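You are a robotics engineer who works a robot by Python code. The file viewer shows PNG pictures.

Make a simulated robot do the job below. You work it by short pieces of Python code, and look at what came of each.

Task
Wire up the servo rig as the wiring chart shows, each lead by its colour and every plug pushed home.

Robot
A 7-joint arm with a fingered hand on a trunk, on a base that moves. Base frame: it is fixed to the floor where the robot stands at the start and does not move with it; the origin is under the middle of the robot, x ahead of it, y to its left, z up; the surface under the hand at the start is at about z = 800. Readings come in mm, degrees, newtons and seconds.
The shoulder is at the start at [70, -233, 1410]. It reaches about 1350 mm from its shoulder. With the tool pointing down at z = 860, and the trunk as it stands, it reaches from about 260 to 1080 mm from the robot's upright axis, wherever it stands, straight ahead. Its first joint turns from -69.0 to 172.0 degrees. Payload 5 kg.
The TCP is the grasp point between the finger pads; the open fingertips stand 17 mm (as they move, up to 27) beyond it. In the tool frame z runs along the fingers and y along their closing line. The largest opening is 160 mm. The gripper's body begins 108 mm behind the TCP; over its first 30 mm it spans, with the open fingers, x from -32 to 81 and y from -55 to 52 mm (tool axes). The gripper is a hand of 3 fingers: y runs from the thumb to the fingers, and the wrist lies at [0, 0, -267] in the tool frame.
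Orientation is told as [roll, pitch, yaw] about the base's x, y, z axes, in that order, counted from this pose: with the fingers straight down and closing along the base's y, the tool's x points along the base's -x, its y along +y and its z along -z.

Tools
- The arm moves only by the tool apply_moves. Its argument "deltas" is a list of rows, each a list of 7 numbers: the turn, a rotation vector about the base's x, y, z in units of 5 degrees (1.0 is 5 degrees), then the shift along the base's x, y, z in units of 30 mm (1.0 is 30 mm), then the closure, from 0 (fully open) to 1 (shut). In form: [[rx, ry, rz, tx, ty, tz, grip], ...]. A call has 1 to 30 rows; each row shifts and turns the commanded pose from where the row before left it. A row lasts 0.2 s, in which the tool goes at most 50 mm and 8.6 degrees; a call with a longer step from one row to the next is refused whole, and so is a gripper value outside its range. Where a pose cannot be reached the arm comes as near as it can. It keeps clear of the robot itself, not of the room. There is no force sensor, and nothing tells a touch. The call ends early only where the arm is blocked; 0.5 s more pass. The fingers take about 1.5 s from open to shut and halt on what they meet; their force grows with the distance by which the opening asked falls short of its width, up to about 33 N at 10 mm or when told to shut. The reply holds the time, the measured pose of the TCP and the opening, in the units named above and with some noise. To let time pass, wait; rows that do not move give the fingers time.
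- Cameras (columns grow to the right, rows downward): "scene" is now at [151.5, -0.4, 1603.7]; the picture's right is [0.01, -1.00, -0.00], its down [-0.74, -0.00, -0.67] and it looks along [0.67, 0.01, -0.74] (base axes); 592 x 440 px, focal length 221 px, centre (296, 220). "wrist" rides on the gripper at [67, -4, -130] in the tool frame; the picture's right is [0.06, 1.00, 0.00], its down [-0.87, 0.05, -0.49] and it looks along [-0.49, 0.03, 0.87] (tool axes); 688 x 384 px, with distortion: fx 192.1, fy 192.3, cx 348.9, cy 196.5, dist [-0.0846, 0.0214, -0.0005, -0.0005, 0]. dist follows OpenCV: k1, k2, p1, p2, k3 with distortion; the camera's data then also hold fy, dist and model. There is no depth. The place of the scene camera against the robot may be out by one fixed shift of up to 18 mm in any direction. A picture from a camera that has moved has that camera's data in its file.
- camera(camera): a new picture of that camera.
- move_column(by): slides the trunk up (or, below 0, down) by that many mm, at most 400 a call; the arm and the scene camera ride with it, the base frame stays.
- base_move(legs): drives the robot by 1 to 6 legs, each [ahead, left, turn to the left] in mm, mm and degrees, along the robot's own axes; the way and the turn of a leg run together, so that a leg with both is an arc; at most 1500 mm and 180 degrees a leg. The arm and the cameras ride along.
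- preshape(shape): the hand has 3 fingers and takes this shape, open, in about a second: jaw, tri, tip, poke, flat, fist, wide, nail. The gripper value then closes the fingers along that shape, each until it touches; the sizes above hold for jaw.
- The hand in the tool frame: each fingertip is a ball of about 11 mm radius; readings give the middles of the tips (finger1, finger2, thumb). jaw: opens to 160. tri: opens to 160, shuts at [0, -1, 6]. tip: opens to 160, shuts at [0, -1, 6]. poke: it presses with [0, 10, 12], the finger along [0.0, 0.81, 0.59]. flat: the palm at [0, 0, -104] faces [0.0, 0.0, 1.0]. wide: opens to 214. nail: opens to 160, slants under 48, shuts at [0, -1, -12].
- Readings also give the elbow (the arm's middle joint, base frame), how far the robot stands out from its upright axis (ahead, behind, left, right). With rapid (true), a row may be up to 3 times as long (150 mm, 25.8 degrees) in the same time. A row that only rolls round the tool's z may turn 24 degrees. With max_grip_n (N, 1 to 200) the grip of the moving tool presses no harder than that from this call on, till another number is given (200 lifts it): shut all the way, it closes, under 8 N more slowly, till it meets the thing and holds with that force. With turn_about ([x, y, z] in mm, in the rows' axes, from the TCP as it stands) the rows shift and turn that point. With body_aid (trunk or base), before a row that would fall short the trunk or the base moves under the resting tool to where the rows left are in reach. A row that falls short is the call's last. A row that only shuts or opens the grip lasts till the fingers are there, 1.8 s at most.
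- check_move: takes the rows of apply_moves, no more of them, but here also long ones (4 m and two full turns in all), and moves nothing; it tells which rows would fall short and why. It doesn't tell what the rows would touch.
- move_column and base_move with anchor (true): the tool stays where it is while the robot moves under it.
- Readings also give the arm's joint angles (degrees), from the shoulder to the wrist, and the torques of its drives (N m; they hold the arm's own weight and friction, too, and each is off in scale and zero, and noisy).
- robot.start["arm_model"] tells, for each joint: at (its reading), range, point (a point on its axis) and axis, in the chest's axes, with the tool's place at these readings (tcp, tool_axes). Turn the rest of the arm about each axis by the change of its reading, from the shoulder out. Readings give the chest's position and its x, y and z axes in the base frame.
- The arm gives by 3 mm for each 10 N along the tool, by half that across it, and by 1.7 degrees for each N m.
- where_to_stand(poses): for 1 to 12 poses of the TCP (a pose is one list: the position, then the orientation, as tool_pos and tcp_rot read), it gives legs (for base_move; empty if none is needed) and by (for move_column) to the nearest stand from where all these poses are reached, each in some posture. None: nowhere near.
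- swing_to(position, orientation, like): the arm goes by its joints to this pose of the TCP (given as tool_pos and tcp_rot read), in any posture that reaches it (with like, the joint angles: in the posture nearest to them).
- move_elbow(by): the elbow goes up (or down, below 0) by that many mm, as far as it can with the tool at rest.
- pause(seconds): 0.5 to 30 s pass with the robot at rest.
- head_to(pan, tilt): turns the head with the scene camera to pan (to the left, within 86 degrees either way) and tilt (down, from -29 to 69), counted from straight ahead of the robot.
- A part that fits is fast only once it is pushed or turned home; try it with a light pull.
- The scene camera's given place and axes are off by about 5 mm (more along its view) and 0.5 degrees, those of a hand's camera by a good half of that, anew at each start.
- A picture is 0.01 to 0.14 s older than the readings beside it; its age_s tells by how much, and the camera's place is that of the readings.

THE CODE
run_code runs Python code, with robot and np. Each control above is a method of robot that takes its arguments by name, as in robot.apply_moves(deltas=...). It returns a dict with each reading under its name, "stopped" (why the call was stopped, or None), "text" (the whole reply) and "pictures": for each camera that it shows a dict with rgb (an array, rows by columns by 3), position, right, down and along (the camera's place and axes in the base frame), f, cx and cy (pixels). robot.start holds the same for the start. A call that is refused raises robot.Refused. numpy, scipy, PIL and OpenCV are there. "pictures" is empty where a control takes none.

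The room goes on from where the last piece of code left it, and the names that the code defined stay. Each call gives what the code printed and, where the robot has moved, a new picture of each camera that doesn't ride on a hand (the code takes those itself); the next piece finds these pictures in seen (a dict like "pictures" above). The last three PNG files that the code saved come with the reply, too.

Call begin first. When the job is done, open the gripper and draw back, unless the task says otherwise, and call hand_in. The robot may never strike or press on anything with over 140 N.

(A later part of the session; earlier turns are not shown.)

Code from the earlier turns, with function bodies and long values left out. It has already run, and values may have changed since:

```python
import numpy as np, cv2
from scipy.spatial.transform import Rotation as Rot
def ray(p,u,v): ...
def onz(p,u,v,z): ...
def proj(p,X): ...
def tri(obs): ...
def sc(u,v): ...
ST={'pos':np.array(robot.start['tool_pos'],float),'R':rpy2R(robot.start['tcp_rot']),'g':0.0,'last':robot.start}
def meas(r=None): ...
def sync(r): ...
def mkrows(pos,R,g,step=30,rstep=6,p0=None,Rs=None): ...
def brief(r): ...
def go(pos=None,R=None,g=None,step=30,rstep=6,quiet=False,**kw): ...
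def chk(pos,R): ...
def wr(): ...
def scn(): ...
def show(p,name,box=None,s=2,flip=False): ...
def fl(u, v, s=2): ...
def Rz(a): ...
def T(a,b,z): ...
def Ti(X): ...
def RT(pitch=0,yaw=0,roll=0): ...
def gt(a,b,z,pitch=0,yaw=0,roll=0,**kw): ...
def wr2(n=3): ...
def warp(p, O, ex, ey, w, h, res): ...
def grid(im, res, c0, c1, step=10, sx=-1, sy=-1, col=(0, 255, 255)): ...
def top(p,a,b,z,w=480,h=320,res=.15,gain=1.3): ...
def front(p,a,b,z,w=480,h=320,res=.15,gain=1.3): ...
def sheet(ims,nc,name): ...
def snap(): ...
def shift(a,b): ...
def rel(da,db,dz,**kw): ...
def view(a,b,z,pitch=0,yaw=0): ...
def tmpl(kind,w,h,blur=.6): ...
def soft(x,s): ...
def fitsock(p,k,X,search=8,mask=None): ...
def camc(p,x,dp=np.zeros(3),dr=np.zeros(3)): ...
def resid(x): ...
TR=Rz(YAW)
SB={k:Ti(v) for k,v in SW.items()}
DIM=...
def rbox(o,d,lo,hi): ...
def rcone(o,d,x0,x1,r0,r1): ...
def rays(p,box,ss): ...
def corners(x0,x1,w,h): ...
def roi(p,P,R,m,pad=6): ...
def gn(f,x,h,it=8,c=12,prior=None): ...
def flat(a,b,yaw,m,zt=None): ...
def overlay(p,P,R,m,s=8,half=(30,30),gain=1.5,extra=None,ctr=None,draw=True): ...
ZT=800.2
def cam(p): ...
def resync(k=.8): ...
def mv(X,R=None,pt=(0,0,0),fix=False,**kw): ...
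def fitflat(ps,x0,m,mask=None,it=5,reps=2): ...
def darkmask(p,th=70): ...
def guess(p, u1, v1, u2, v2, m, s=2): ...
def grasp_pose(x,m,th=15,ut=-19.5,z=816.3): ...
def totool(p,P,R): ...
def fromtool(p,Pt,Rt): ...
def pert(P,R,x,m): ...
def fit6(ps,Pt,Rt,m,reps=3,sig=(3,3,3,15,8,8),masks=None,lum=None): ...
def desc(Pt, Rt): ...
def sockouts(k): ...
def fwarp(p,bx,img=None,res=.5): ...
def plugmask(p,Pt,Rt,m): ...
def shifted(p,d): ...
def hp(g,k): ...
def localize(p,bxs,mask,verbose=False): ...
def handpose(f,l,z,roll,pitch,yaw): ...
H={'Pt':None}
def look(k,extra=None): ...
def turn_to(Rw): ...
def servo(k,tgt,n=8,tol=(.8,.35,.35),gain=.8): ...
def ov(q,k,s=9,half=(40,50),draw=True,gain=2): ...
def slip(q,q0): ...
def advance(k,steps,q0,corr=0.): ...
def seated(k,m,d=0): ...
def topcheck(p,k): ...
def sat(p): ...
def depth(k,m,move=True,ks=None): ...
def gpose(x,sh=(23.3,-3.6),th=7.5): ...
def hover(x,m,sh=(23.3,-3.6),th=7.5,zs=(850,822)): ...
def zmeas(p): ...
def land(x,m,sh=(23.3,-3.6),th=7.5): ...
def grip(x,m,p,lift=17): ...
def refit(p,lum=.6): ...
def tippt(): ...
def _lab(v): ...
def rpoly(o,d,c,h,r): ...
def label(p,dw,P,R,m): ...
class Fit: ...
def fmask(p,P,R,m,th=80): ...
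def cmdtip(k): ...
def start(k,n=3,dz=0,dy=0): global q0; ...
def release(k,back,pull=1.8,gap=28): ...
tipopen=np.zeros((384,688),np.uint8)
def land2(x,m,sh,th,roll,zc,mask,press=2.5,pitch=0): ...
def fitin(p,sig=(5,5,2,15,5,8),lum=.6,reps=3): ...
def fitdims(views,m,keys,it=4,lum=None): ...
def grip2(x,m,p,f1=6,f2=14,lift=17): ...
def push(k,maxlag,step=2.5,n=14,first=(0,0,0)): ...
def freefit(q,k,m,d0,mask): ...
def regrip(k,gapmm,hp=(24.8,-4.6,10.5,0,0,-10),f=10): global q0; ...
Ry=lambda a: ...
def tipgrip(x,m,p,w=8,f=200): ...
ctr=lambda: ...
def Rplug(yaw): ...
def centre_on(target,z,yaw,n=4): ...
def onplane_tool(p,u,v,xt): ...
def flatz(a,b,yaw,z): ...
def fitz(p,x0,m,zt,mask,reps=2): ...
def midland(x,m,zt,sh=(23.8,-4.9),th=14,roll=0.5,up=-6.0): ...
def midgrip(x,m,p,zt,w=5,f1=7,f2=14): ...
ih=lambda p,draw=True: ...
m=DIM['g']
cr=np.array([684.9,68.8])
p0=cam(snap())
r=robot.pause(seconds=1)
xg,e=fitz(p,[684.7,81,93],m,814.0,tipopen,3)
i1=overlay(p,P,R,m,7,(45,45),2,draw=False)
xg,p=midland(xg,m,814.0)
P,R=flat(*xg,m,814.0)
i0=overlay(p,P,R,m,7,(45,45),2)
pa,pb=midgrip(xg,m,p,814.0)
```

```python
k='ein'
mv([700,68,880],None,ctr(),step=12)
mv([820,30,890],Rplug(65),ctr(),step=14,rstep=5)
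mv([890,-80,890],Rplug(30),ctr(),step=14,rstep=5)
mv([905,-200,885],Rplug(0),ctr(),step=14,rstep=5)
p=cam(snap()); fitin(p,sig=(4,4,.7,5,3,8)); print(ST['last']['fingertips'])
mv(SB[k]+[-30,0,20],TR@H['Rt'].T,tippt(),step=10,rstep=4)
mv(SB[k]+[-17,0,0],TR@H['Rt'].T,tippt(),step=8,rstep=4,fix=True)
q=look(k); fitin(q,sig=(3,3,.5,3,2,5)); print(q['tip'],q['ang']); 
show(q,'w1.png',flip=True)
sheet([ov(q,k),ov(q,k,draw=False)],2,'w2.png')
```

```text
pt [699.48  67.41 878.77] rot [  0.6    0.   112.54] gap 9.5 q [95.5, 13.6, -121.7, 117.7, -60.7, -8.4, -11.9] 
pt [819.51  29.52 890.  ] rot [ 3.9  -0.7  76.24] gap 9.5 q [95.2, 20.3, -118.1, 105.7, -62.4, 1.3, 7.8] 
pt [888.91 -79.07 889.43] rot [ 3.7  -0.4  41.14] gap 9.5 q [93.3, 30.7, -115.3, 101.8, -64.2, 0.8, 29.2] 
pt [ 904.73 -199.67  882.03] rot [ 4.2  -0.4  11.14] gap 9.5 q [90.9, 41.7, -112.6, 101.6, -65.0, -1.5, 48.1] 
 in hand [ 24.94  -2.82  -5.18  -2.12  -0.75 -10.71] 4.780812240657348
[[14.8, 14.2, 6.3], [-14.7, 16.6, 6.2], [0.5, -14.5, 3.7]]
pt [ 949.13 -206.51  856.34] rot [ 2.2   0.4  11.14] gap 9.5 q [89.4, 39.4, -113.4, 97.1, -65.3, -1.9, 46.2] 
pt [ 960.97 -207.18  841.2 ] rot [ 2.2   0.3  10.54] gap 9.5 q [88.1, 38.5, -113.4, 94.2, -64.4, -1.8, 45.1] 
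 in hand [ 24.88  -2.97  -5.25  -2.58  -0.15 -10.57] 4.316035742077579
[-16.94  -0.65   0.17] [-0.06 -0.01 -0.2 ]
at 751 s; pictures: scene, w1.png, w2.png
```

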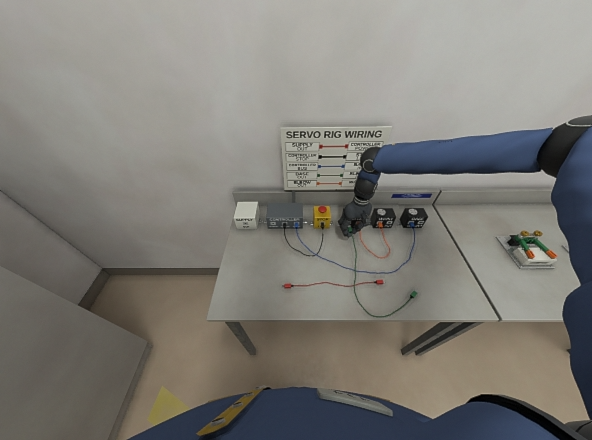

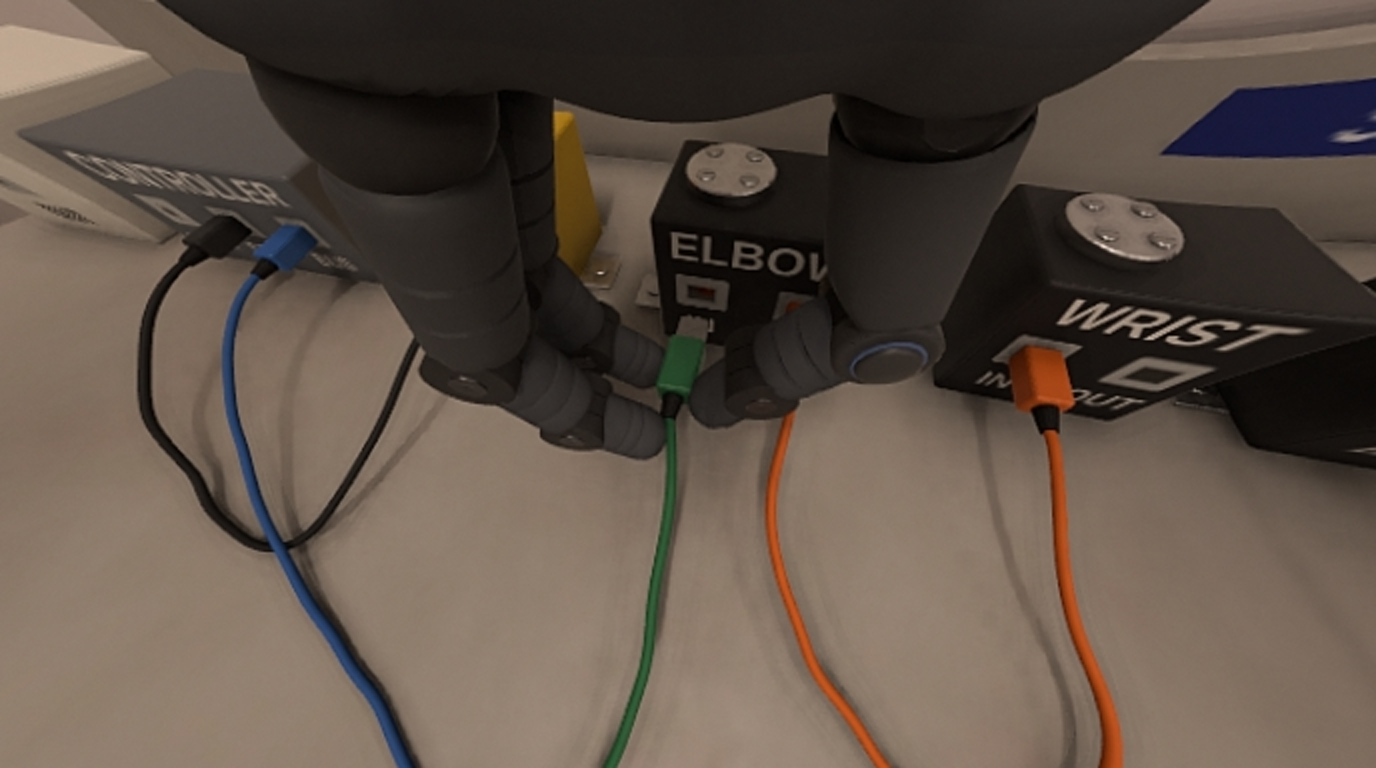

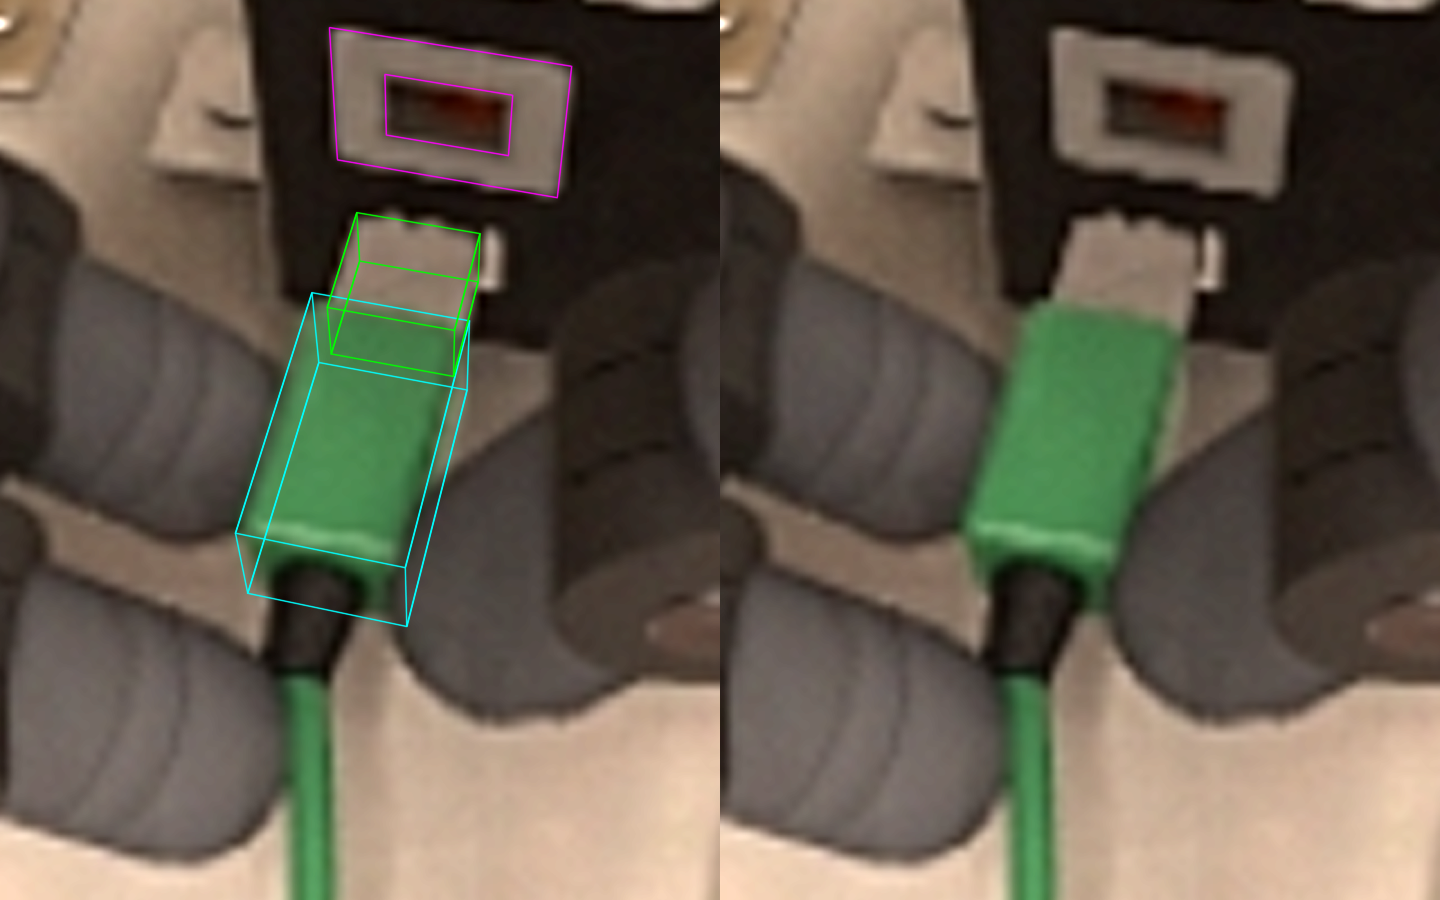

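```python
turn_to(TR@H['Rt'].T)
q=start(k,4,dz=.1,dy=-.1)
```

```text
servo 7 tip [-2.61 -0.4   0.36] ang [-0.43  0.16 -0.42] gap 9.5
off [ 0.66  0.74 -0.06]
cmd [0.05 0.34 0.3 ] tip [-0.46 -0.44  1.07] ang [-0.53  0.15 -0.5 ] slip [0.11 0.2 ] gap 9.4 
cmd [2.05 0.34 0.3 ] tip [ 1.27 -0.22  0.6 ] ang [-0.41  0.18 -0.48] slip [0.03 0.41] gap 9.4 
cmd [4.05 0.34 0.3 ] tip [ 2.21 -0.06  0.34] ang [-0.53  0.21 -0.4 ] slip [0.02 0.45] gap 9.0 
cmd [6.05 0.34 0.3 ] tip [4.54 0.3  0.33] ang [-0.47  0.28 -0.42] slip [0.04 0.4 ] gap 9.0
at 760 s; pictures: scene, w2.png
```

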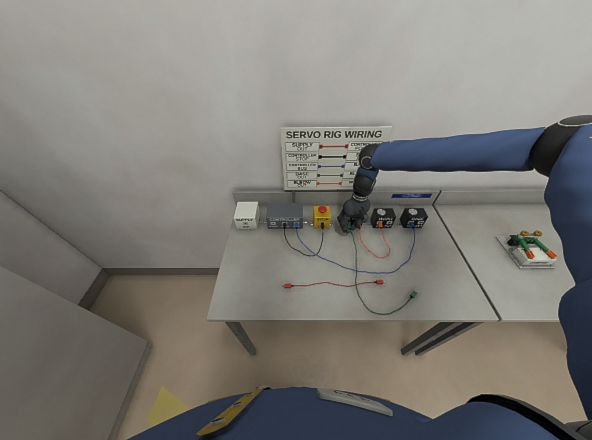

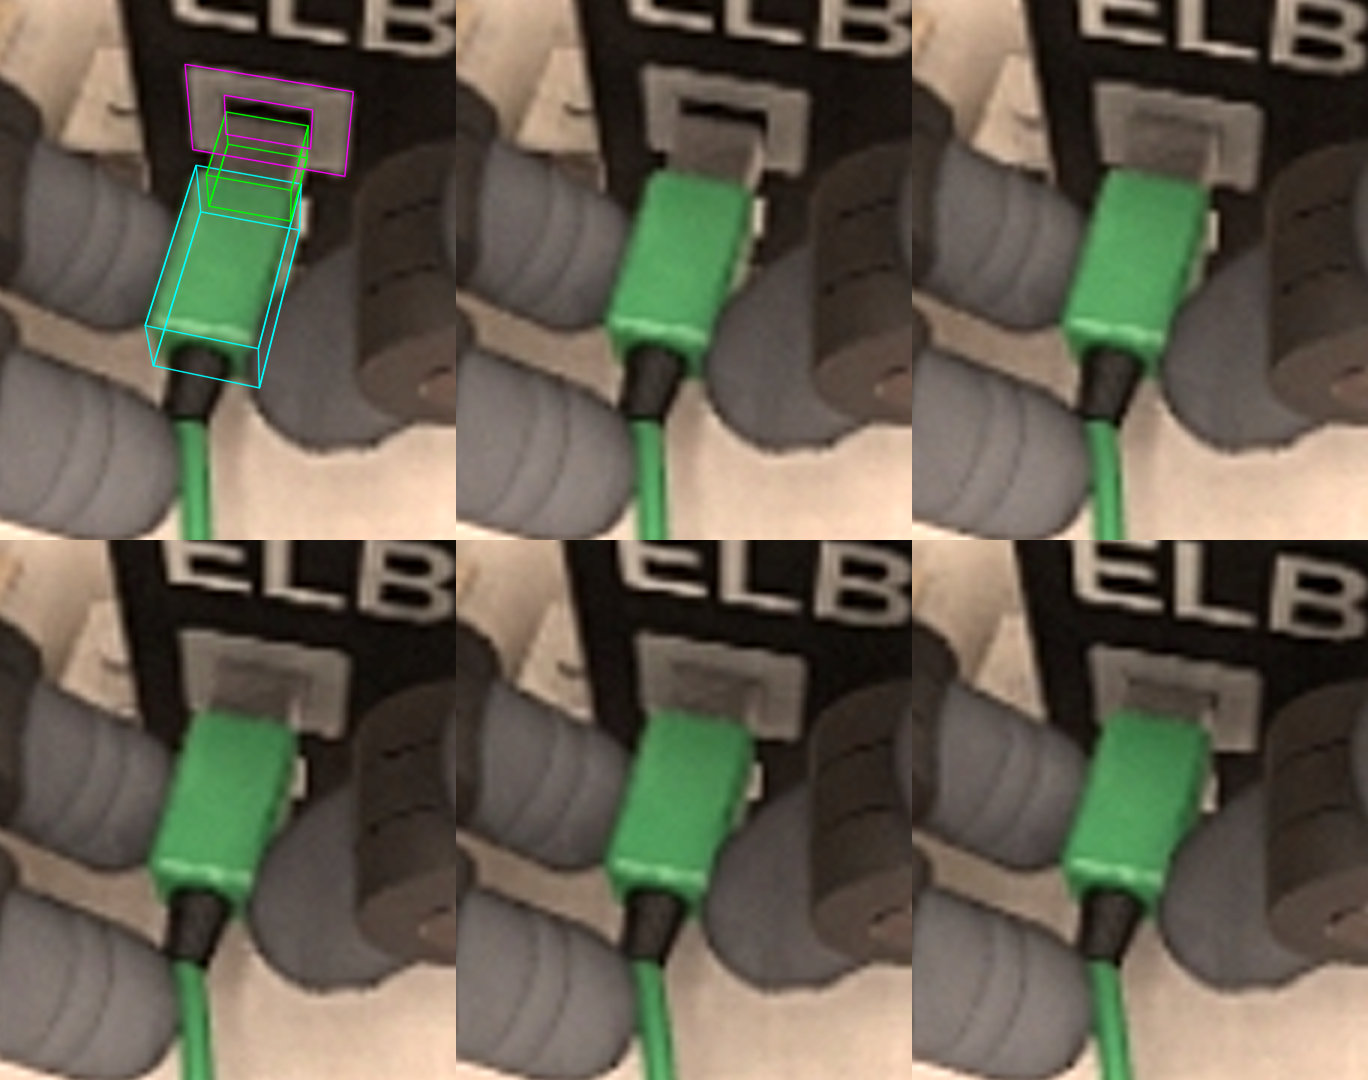

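```python
q,lag=push(k,5.8,step=2,n=8)
show(q,'w1.png',flip=True)
```

```text
cmd [8.05 0.34 0.3 ] tip [5.35 0.29 0.72] ang [-0.53  0.34 -0.6 ] slip [-0.07  0.52] gap 9.0 
cmd [10.05  0.34  0.3 ] tip [6.3  0.   0.91] ang [-0.6   0.47 -0.44] slip [-0.1   0.75] gap 9.0 
cmd [12.05  0.34  0.3 ] tip [8.26 0.05 0.11] ang [-0.49  0.39 -0.42] slip [-0.14  0.93] gap 9.0 
cmd [14.05  0.34  0.3 ] tip [10.62  0.18  0.04] ang [-0.45  0.32 -0.41] slip [-0.12  0.87] gap 9.0 
cmd [16.05  0.34  0.3 ] tip [11.55  0.38 -0.18] ang [-0.57  0.42 -0.42] slip [-0.05  1.02] gap 9.6 
cmd [18.05  0.34  0.3 ] tip [12.01  0.11 -0.09] ang [-0.57  0.48 -0.3 ] slip [-0.25  1.38] gap 9.6 
cmd [20.05  0.34  0.3 ] tip [12.86  0.43 -0.9 ] ang [-0.53  0.68 -0.32] slip [-0.42  1.82] gap 9.7 
lag 6.5294318961898625 [86.57, -0.88, 22.09, -8.96, 4.8, -4.33, -0.39]
at 768 s; pictures: scene, w2.png, w1.png
```

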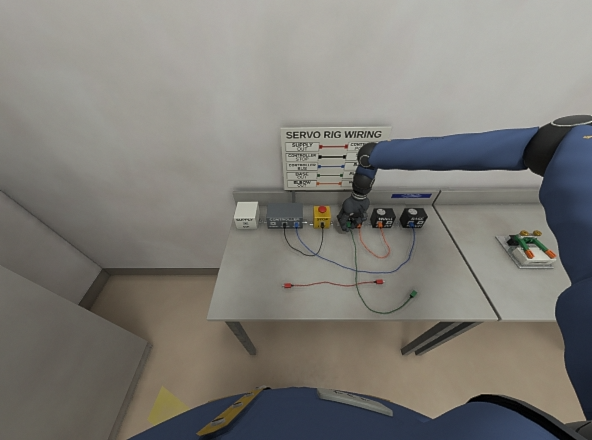

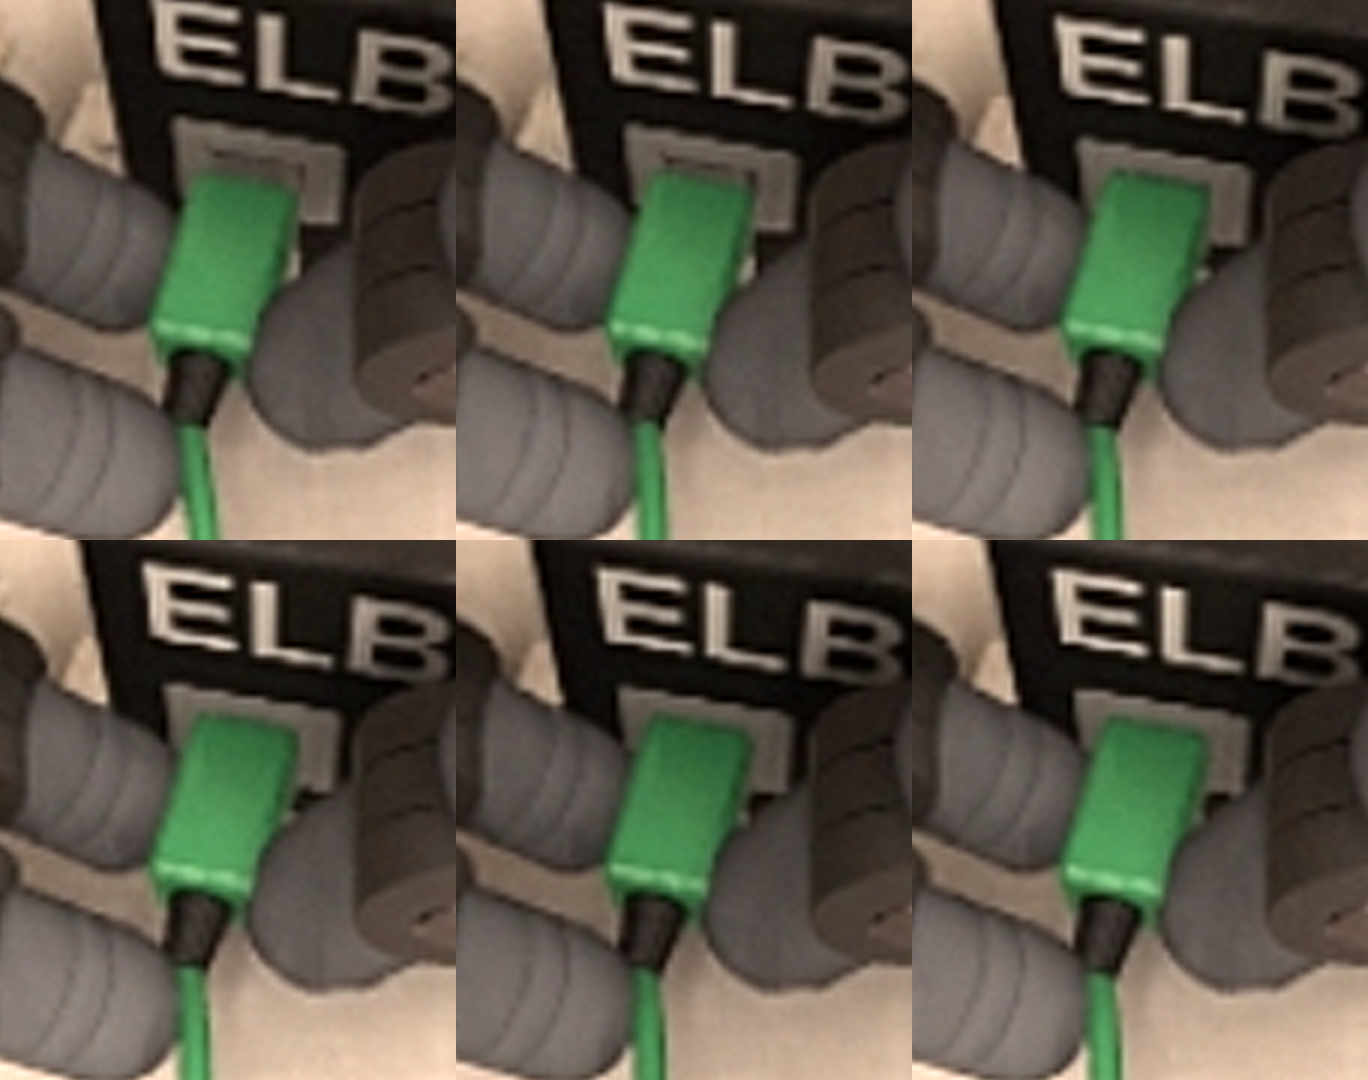

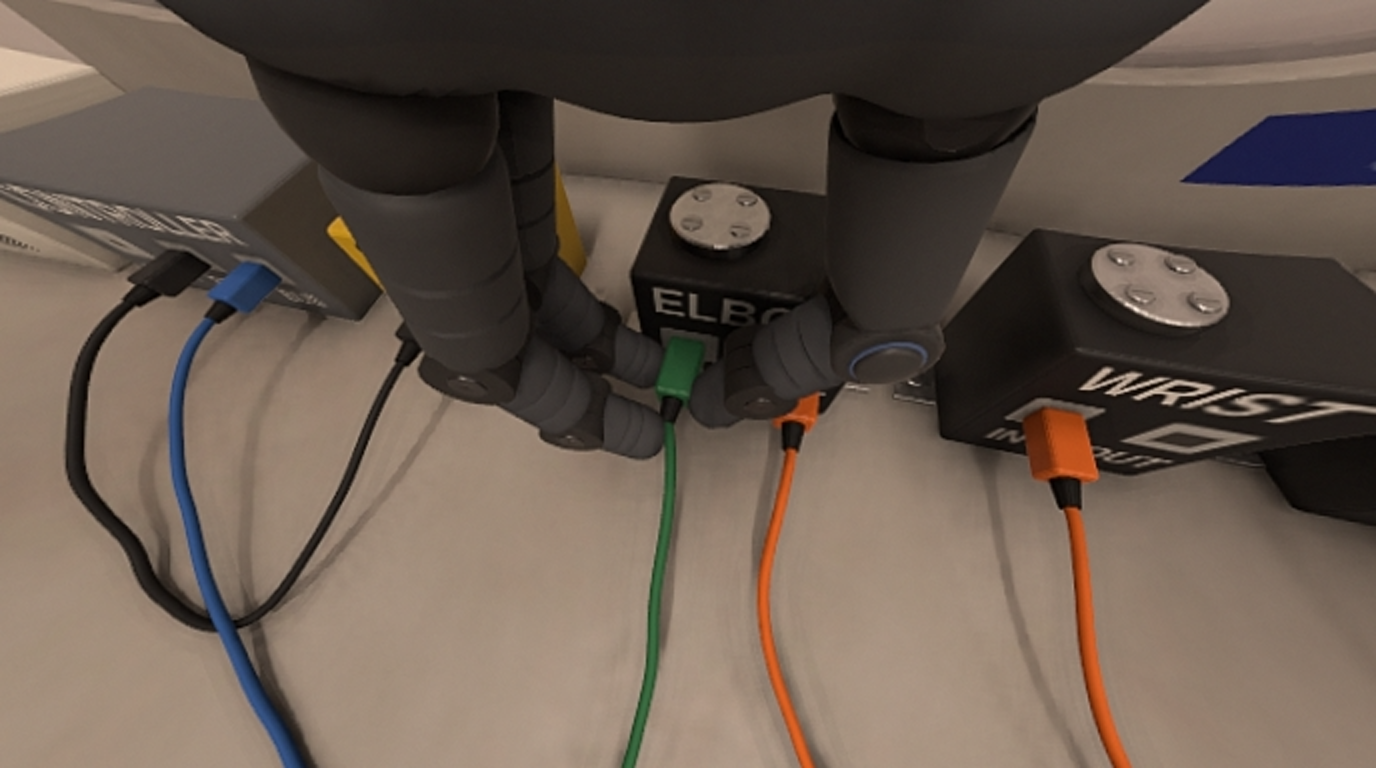

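```python
ims=release(k,lag,2.0,gap=17)
go(g=1-27/160,max_grip_n=200,quiet=True)
mv([975,SB[k][1]-3,925],RT(0,0))
q,i1,i2=depth(k,m,move=False)
sheet(ims,3,'w1.png'); sheet([i1,i2],2,'w2.png'); show(q,'w3.png',flip=True)
```

```text
cmd [13.52  0.34  0.3 ] tip [11.77  0.22  0.18] ang [-0.53  0.28 -0.47] slip [-0.15  1.22] gap 9.7 
cmd [11.52  0.34  0.3 ] tip [11.19  0.23  0.78] ang [-0.5   0.26 -0.56] slip [-0.01  0.91] gap 9.7 
cmd [13.52  0.34  0.3 ] tip [11.33  0.4   1.14] ang [-0.51  0.33 -0.55] slip [0.32 1.29] gap 8.4 
pt [ 975.14 -209.77  926.6 ] rot [-0.3   0.1  -0.36] gap 26.8 q [91.3, 36.1, -109.7, 89.8, -71.4, 0.6, 54.4] 
ein shoulder [-0.35  0.79  0.76] 3.888733574289133
at 775 s; pictures: scene, w1.png, w2.png, w3.png
```

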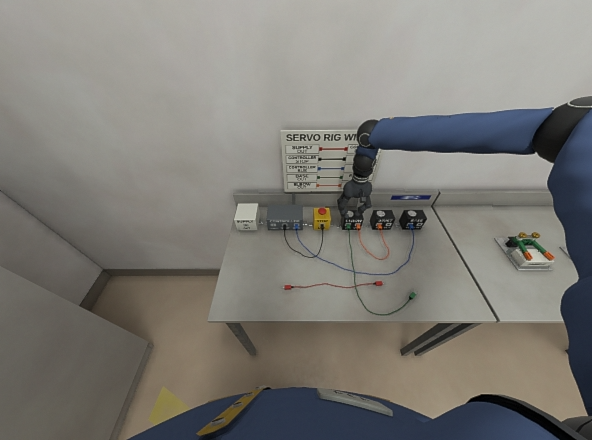

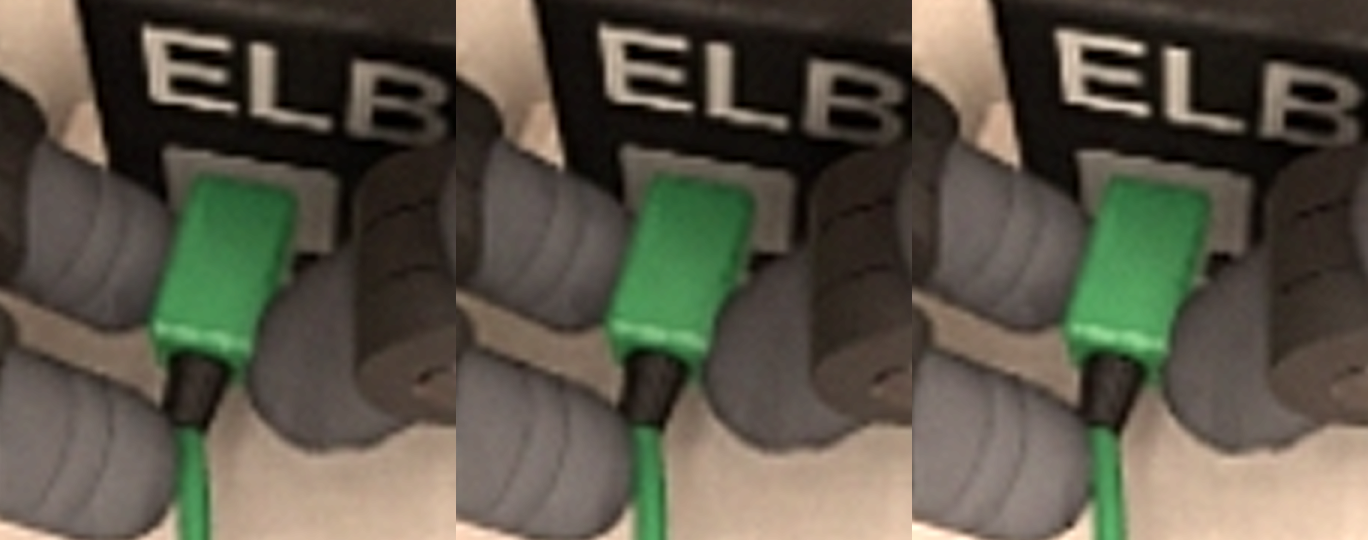

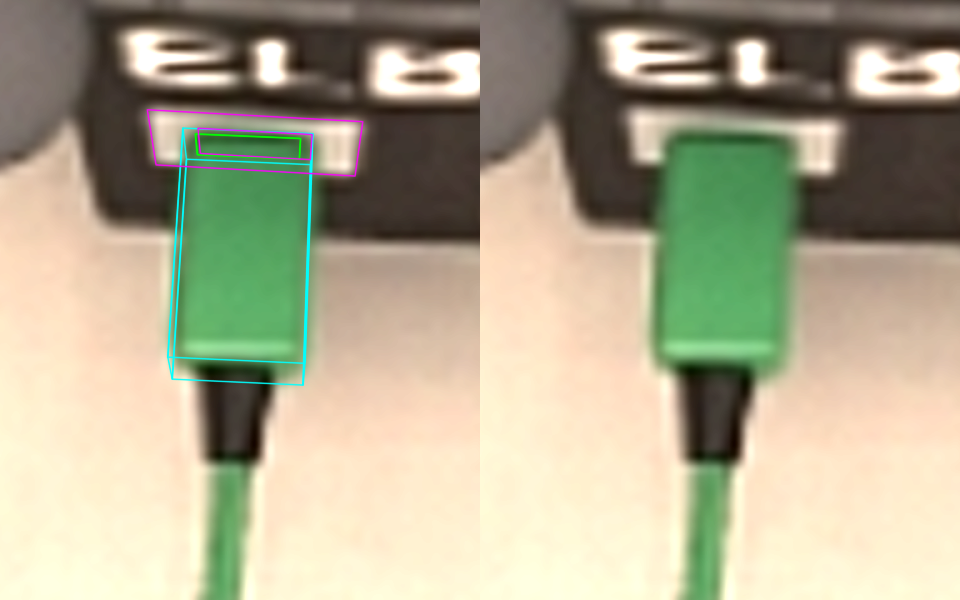

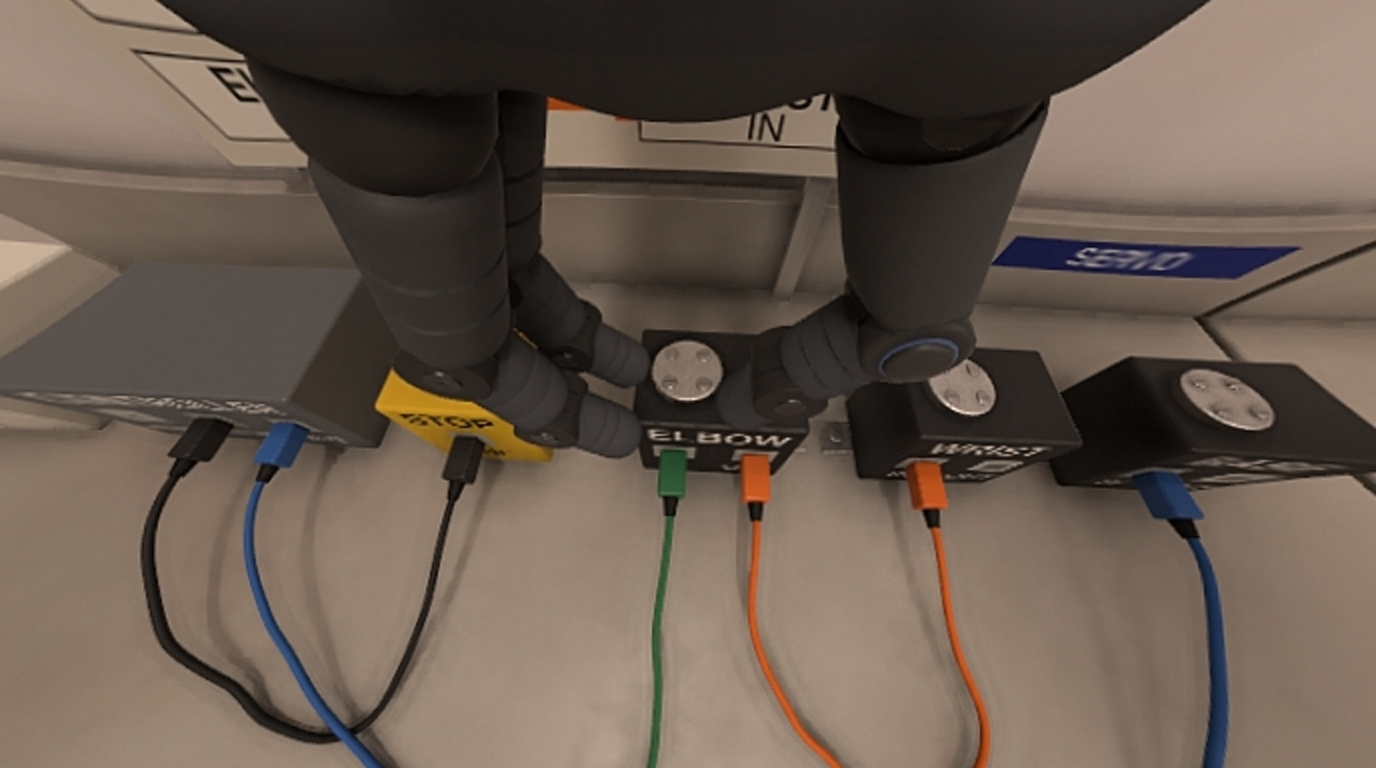

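```python
mv([900,-240,935],RT(0,-10),step=25)
xr=np.array([699,-305,-88.]); mr=DIM['r']
G,y=gpose(xr,(23.3,-4.7),14)
mv([G[0],G[1],900],RT(0,y,.5),step=25,rstep=7)
mv([G[0],G[1],860],RT(0,y,.5),step=20,fix=True)
p=cam(snap()); show(p,'w1.png',flip=True)
xr,e=fitflat([p],xr,mr,tipopen,reps=3); print(xr,e)
P,R=flat(*xr,mr)
sheet([overlay(p,P,R,mr,8,(35,45),2),overlay(p,P,R,mr,8,(35,45),2,draw=False)],2,'w2.png')
```

```text
pt [ 899.75 -240.16  934.3 ] rot [ -0.4    0.1  -10.26] gap 26.8 q [90.8, 43.6, -107.7, 101.7, -73.4, -3.2, 68.2] 
pt [ 697.19 -280.84  900.2 ] rot [  0.3    0.2  -74.26] gap 26.8 q [86.5, 57.7, -109.7, 126.6, -72.4, -15.3, 141.6] 
pt [ 696.9 -281.4  861.4] rot [  0.6    0.1  -74.16] gap 26.8 q [82.8, 57.1, -110.2, 124.4, -69.6, -18.6, 139.2] 
[ 699.24 -302.85  -87.66] 2.3147331002489753
at 780 s; pictures: scene, w1.png, w2.png
```

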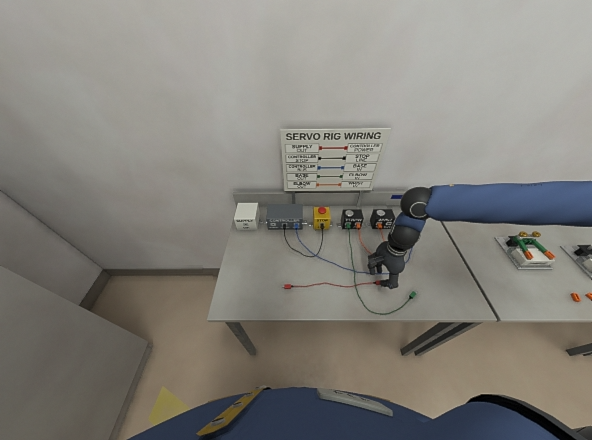

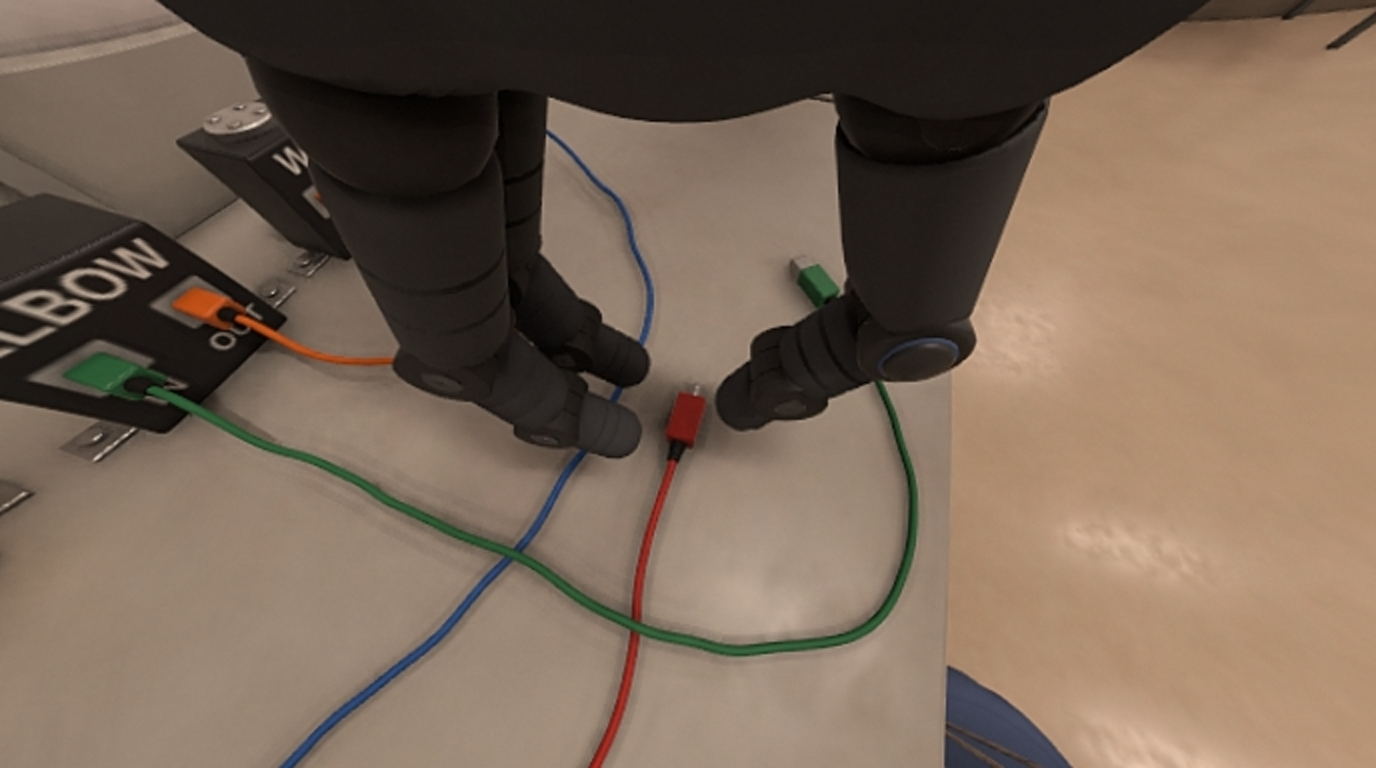

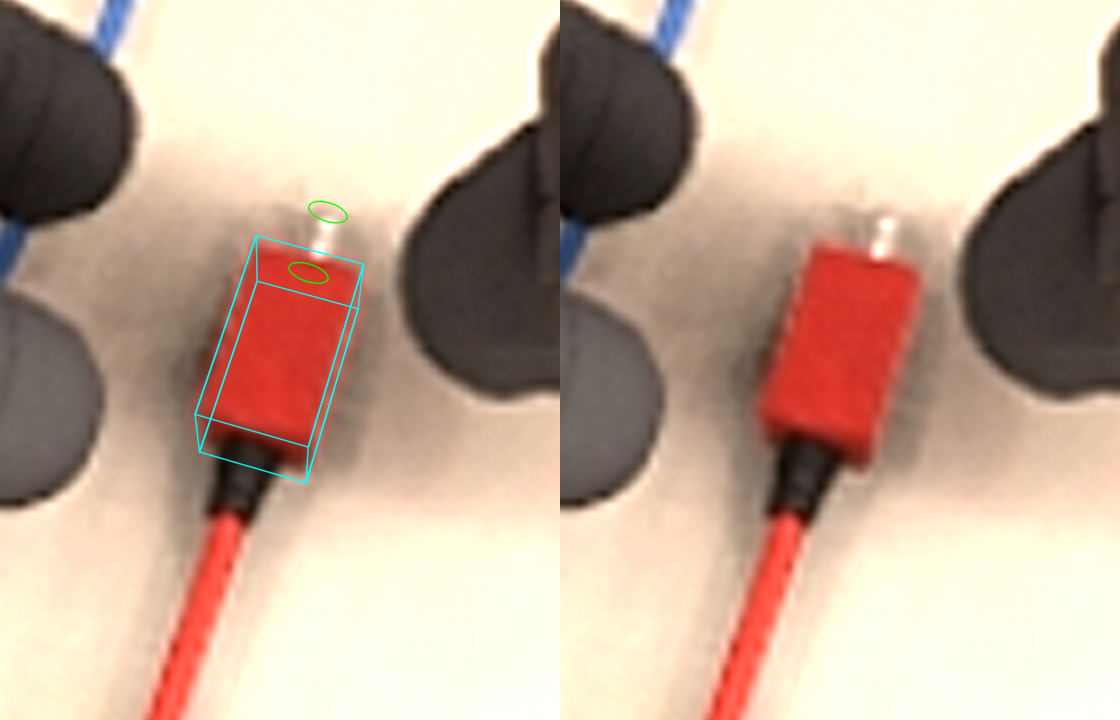

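```python
xg,e=fitflat([p],guess(p,816,285,835,307,m),m,tipopen,reps=3); print('green',xg,e)
for u,v in [(548,132),(615,200),(635,250),(650,300),(620,390),(580,460),(520,550)]: print('blue',Ti(onz(p,*fl(u,v,2),ZT+2))[:2])
xr,p=land2(xr,mr,(23.3,-4.7),14,0.5,819.0,tipopen,1.8)
m=mr
pa,pb=tipgrip(xr,mr,p,7,8)
fitin(pb,sig=(4,4,1.0,10,4,8))
sheet([ih(pa,False),ih(pb),ih(pb,False)],3,'w2.png')
```

```text
green [ 657.18 -415.64  -48.51] 2.235213423352465
blue [ 915.33 -524.42]
blue [ 810.58 -448.2 ]
blue [ 773.75 -401.2 ]
blue [ 747.03 -362.24]
blue [ 739.17 -297.13]
blue [ 742.5  -253.96]
blue [ 750.08 -205.87]
pt [ 696.52 -279.31  841.7 ] rot [  0.6    0.1  -73.66] gap 26.8 q [81.0, 56.5, -110.5, 123.0, -68.2, -19.8, 137.6] 
pt [ 696.79 -280.17  825.3 ] rot [  0.6    0.2  -73.56] gap 26.8 q [79.4, 56.2, -110.7, 121.8, -66.9, -20.9, 136.4] 
 err [ 0.14 -0.  ] 824.5733773950244 [ 23.4   -4.65 -16.75  -0.56  -0.26 -13.78]
 down 818.3485868222115 [ 23.5   -4.98 -11.69  -0.44  -0.27 -13.69] [[15.1, 23.2, 7.1], [-14.8, 23.3, 5.9], [-0.5, -25.2, 4.4]]
 shut 818.4800094836858 10.7 [[15.1, 13.6, 5.9], [-15.1, 14.1, 6.5], [0.0, -15.8, 4.0]]
10.6 [[15.1, 13.6, 5.9], [-14.4, 14.6, 7.7], [0.0, -15.8, 4.0]]
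10.6 [[15.1, 13.6, 5.9], [-14.4, 14.6, 7.7], [0.0, -15.8, 4.0]]
10.6 [[15.1, 13.6, 5.9], [-14.4, 14.6, 7.7], [0.0, -15.8, 4.0]]
 guess [ 23.5   -4.98 -11.68  -0.44  -0.27 -13.69]
 in hand [ 23.53  -5.88 -12.41  -3.9    1.18 -15.06] 4.074312130880042
at 789 s; pictures: scene, w2.png
```

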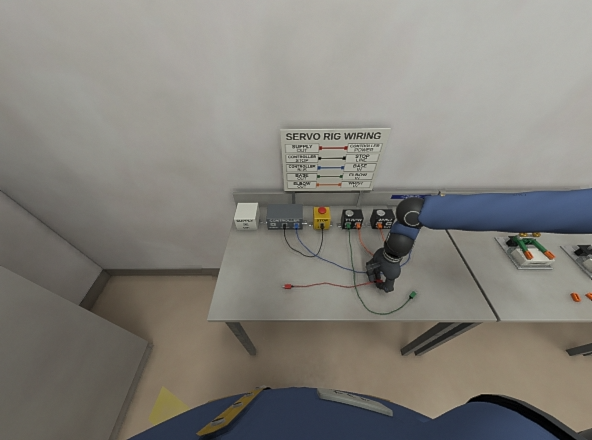

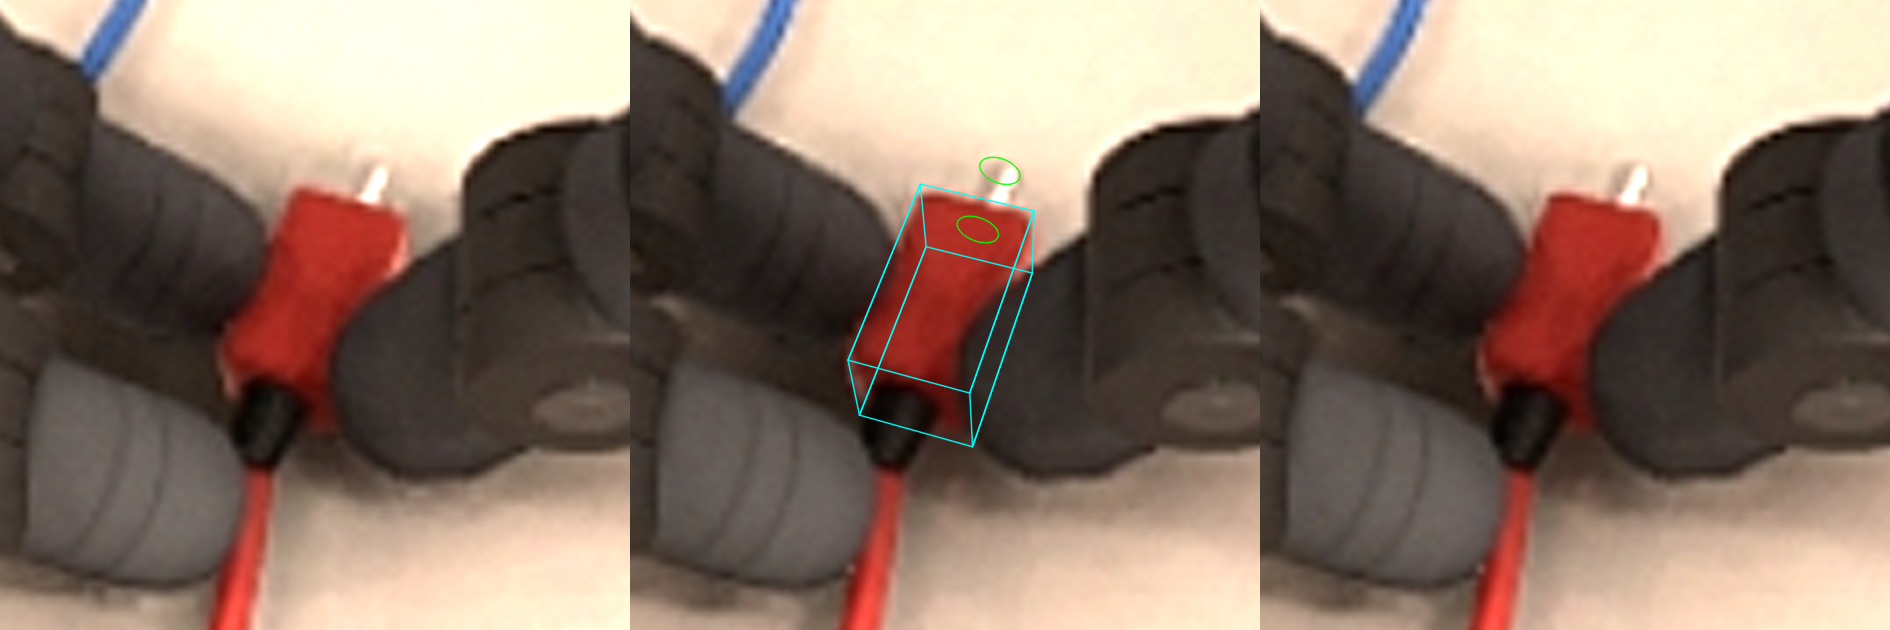

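```python
mv([704,-345,812],Rplug(-82),ctr(),step=7,rstep=3)
mv([718,-418,812],Rplug(-68),ctr(),step=7,rstep=3)
p=cam(snap()); fitin(p,sig=(3,3,1.0,6,4,6)); turn_to(Rplug(-68))
p=centre_on([718,-418],807.0,-68,n=3)
rel(0,0,-.8,quiet=True)
go(g=1-27/160,max_grip_n=200,quiet=True); robot.pause(seconds=.5)
rel(0,0,25,quiet=True,step=8)
p=cam(snap()); show(p,'w1.png',flip=True)
xr,e=fitflat([p],[722.5,-429.5,-68],mr,tipopen,reps=3); print(xr,e)
xg,e=fitflat([p],xg,DIM['g'],tipopen,reps=2); print('green',xg,e)
P,R=flat(*xr,mr)
sheet([overlay(p,P,R,mr,8,(35,45),2),overlay(p,P,R,mr,8,(35,45),2,draw=False)],2,'w2.png')
```

```text
pt [ 702.52 -344.94  811.83] rot [  3.3   -2.5  -67.06] gap 10.6 q [79.1, 62.3, -110.0, 122.5, -65.5, -24.0, 123.8] 
pt [ 716.27 -418.81  812.5 ] rot [  3.5   -1.9  -53.16] gap 10.6 q [79.6, 69.7, -108.7, 119.0, -63.2, -19.4, 98.8] 
 in hand [ 23.51  -6.26 -12.58  -6.06   1.58 -16.75] 3.3554658207533854
 c [ 716.12 -417.71  813.36]
 c [ 718.81 -417.43  807.23]
 c [ 718.82 -417.47  807.16]
[ 723.03 -428.85  -65.99] 2.138131796325
green [ 656.26 -418.69  -43.67] 3.6297580520893793
at 799 s; pictures: scene, w1.png, w2.png
```

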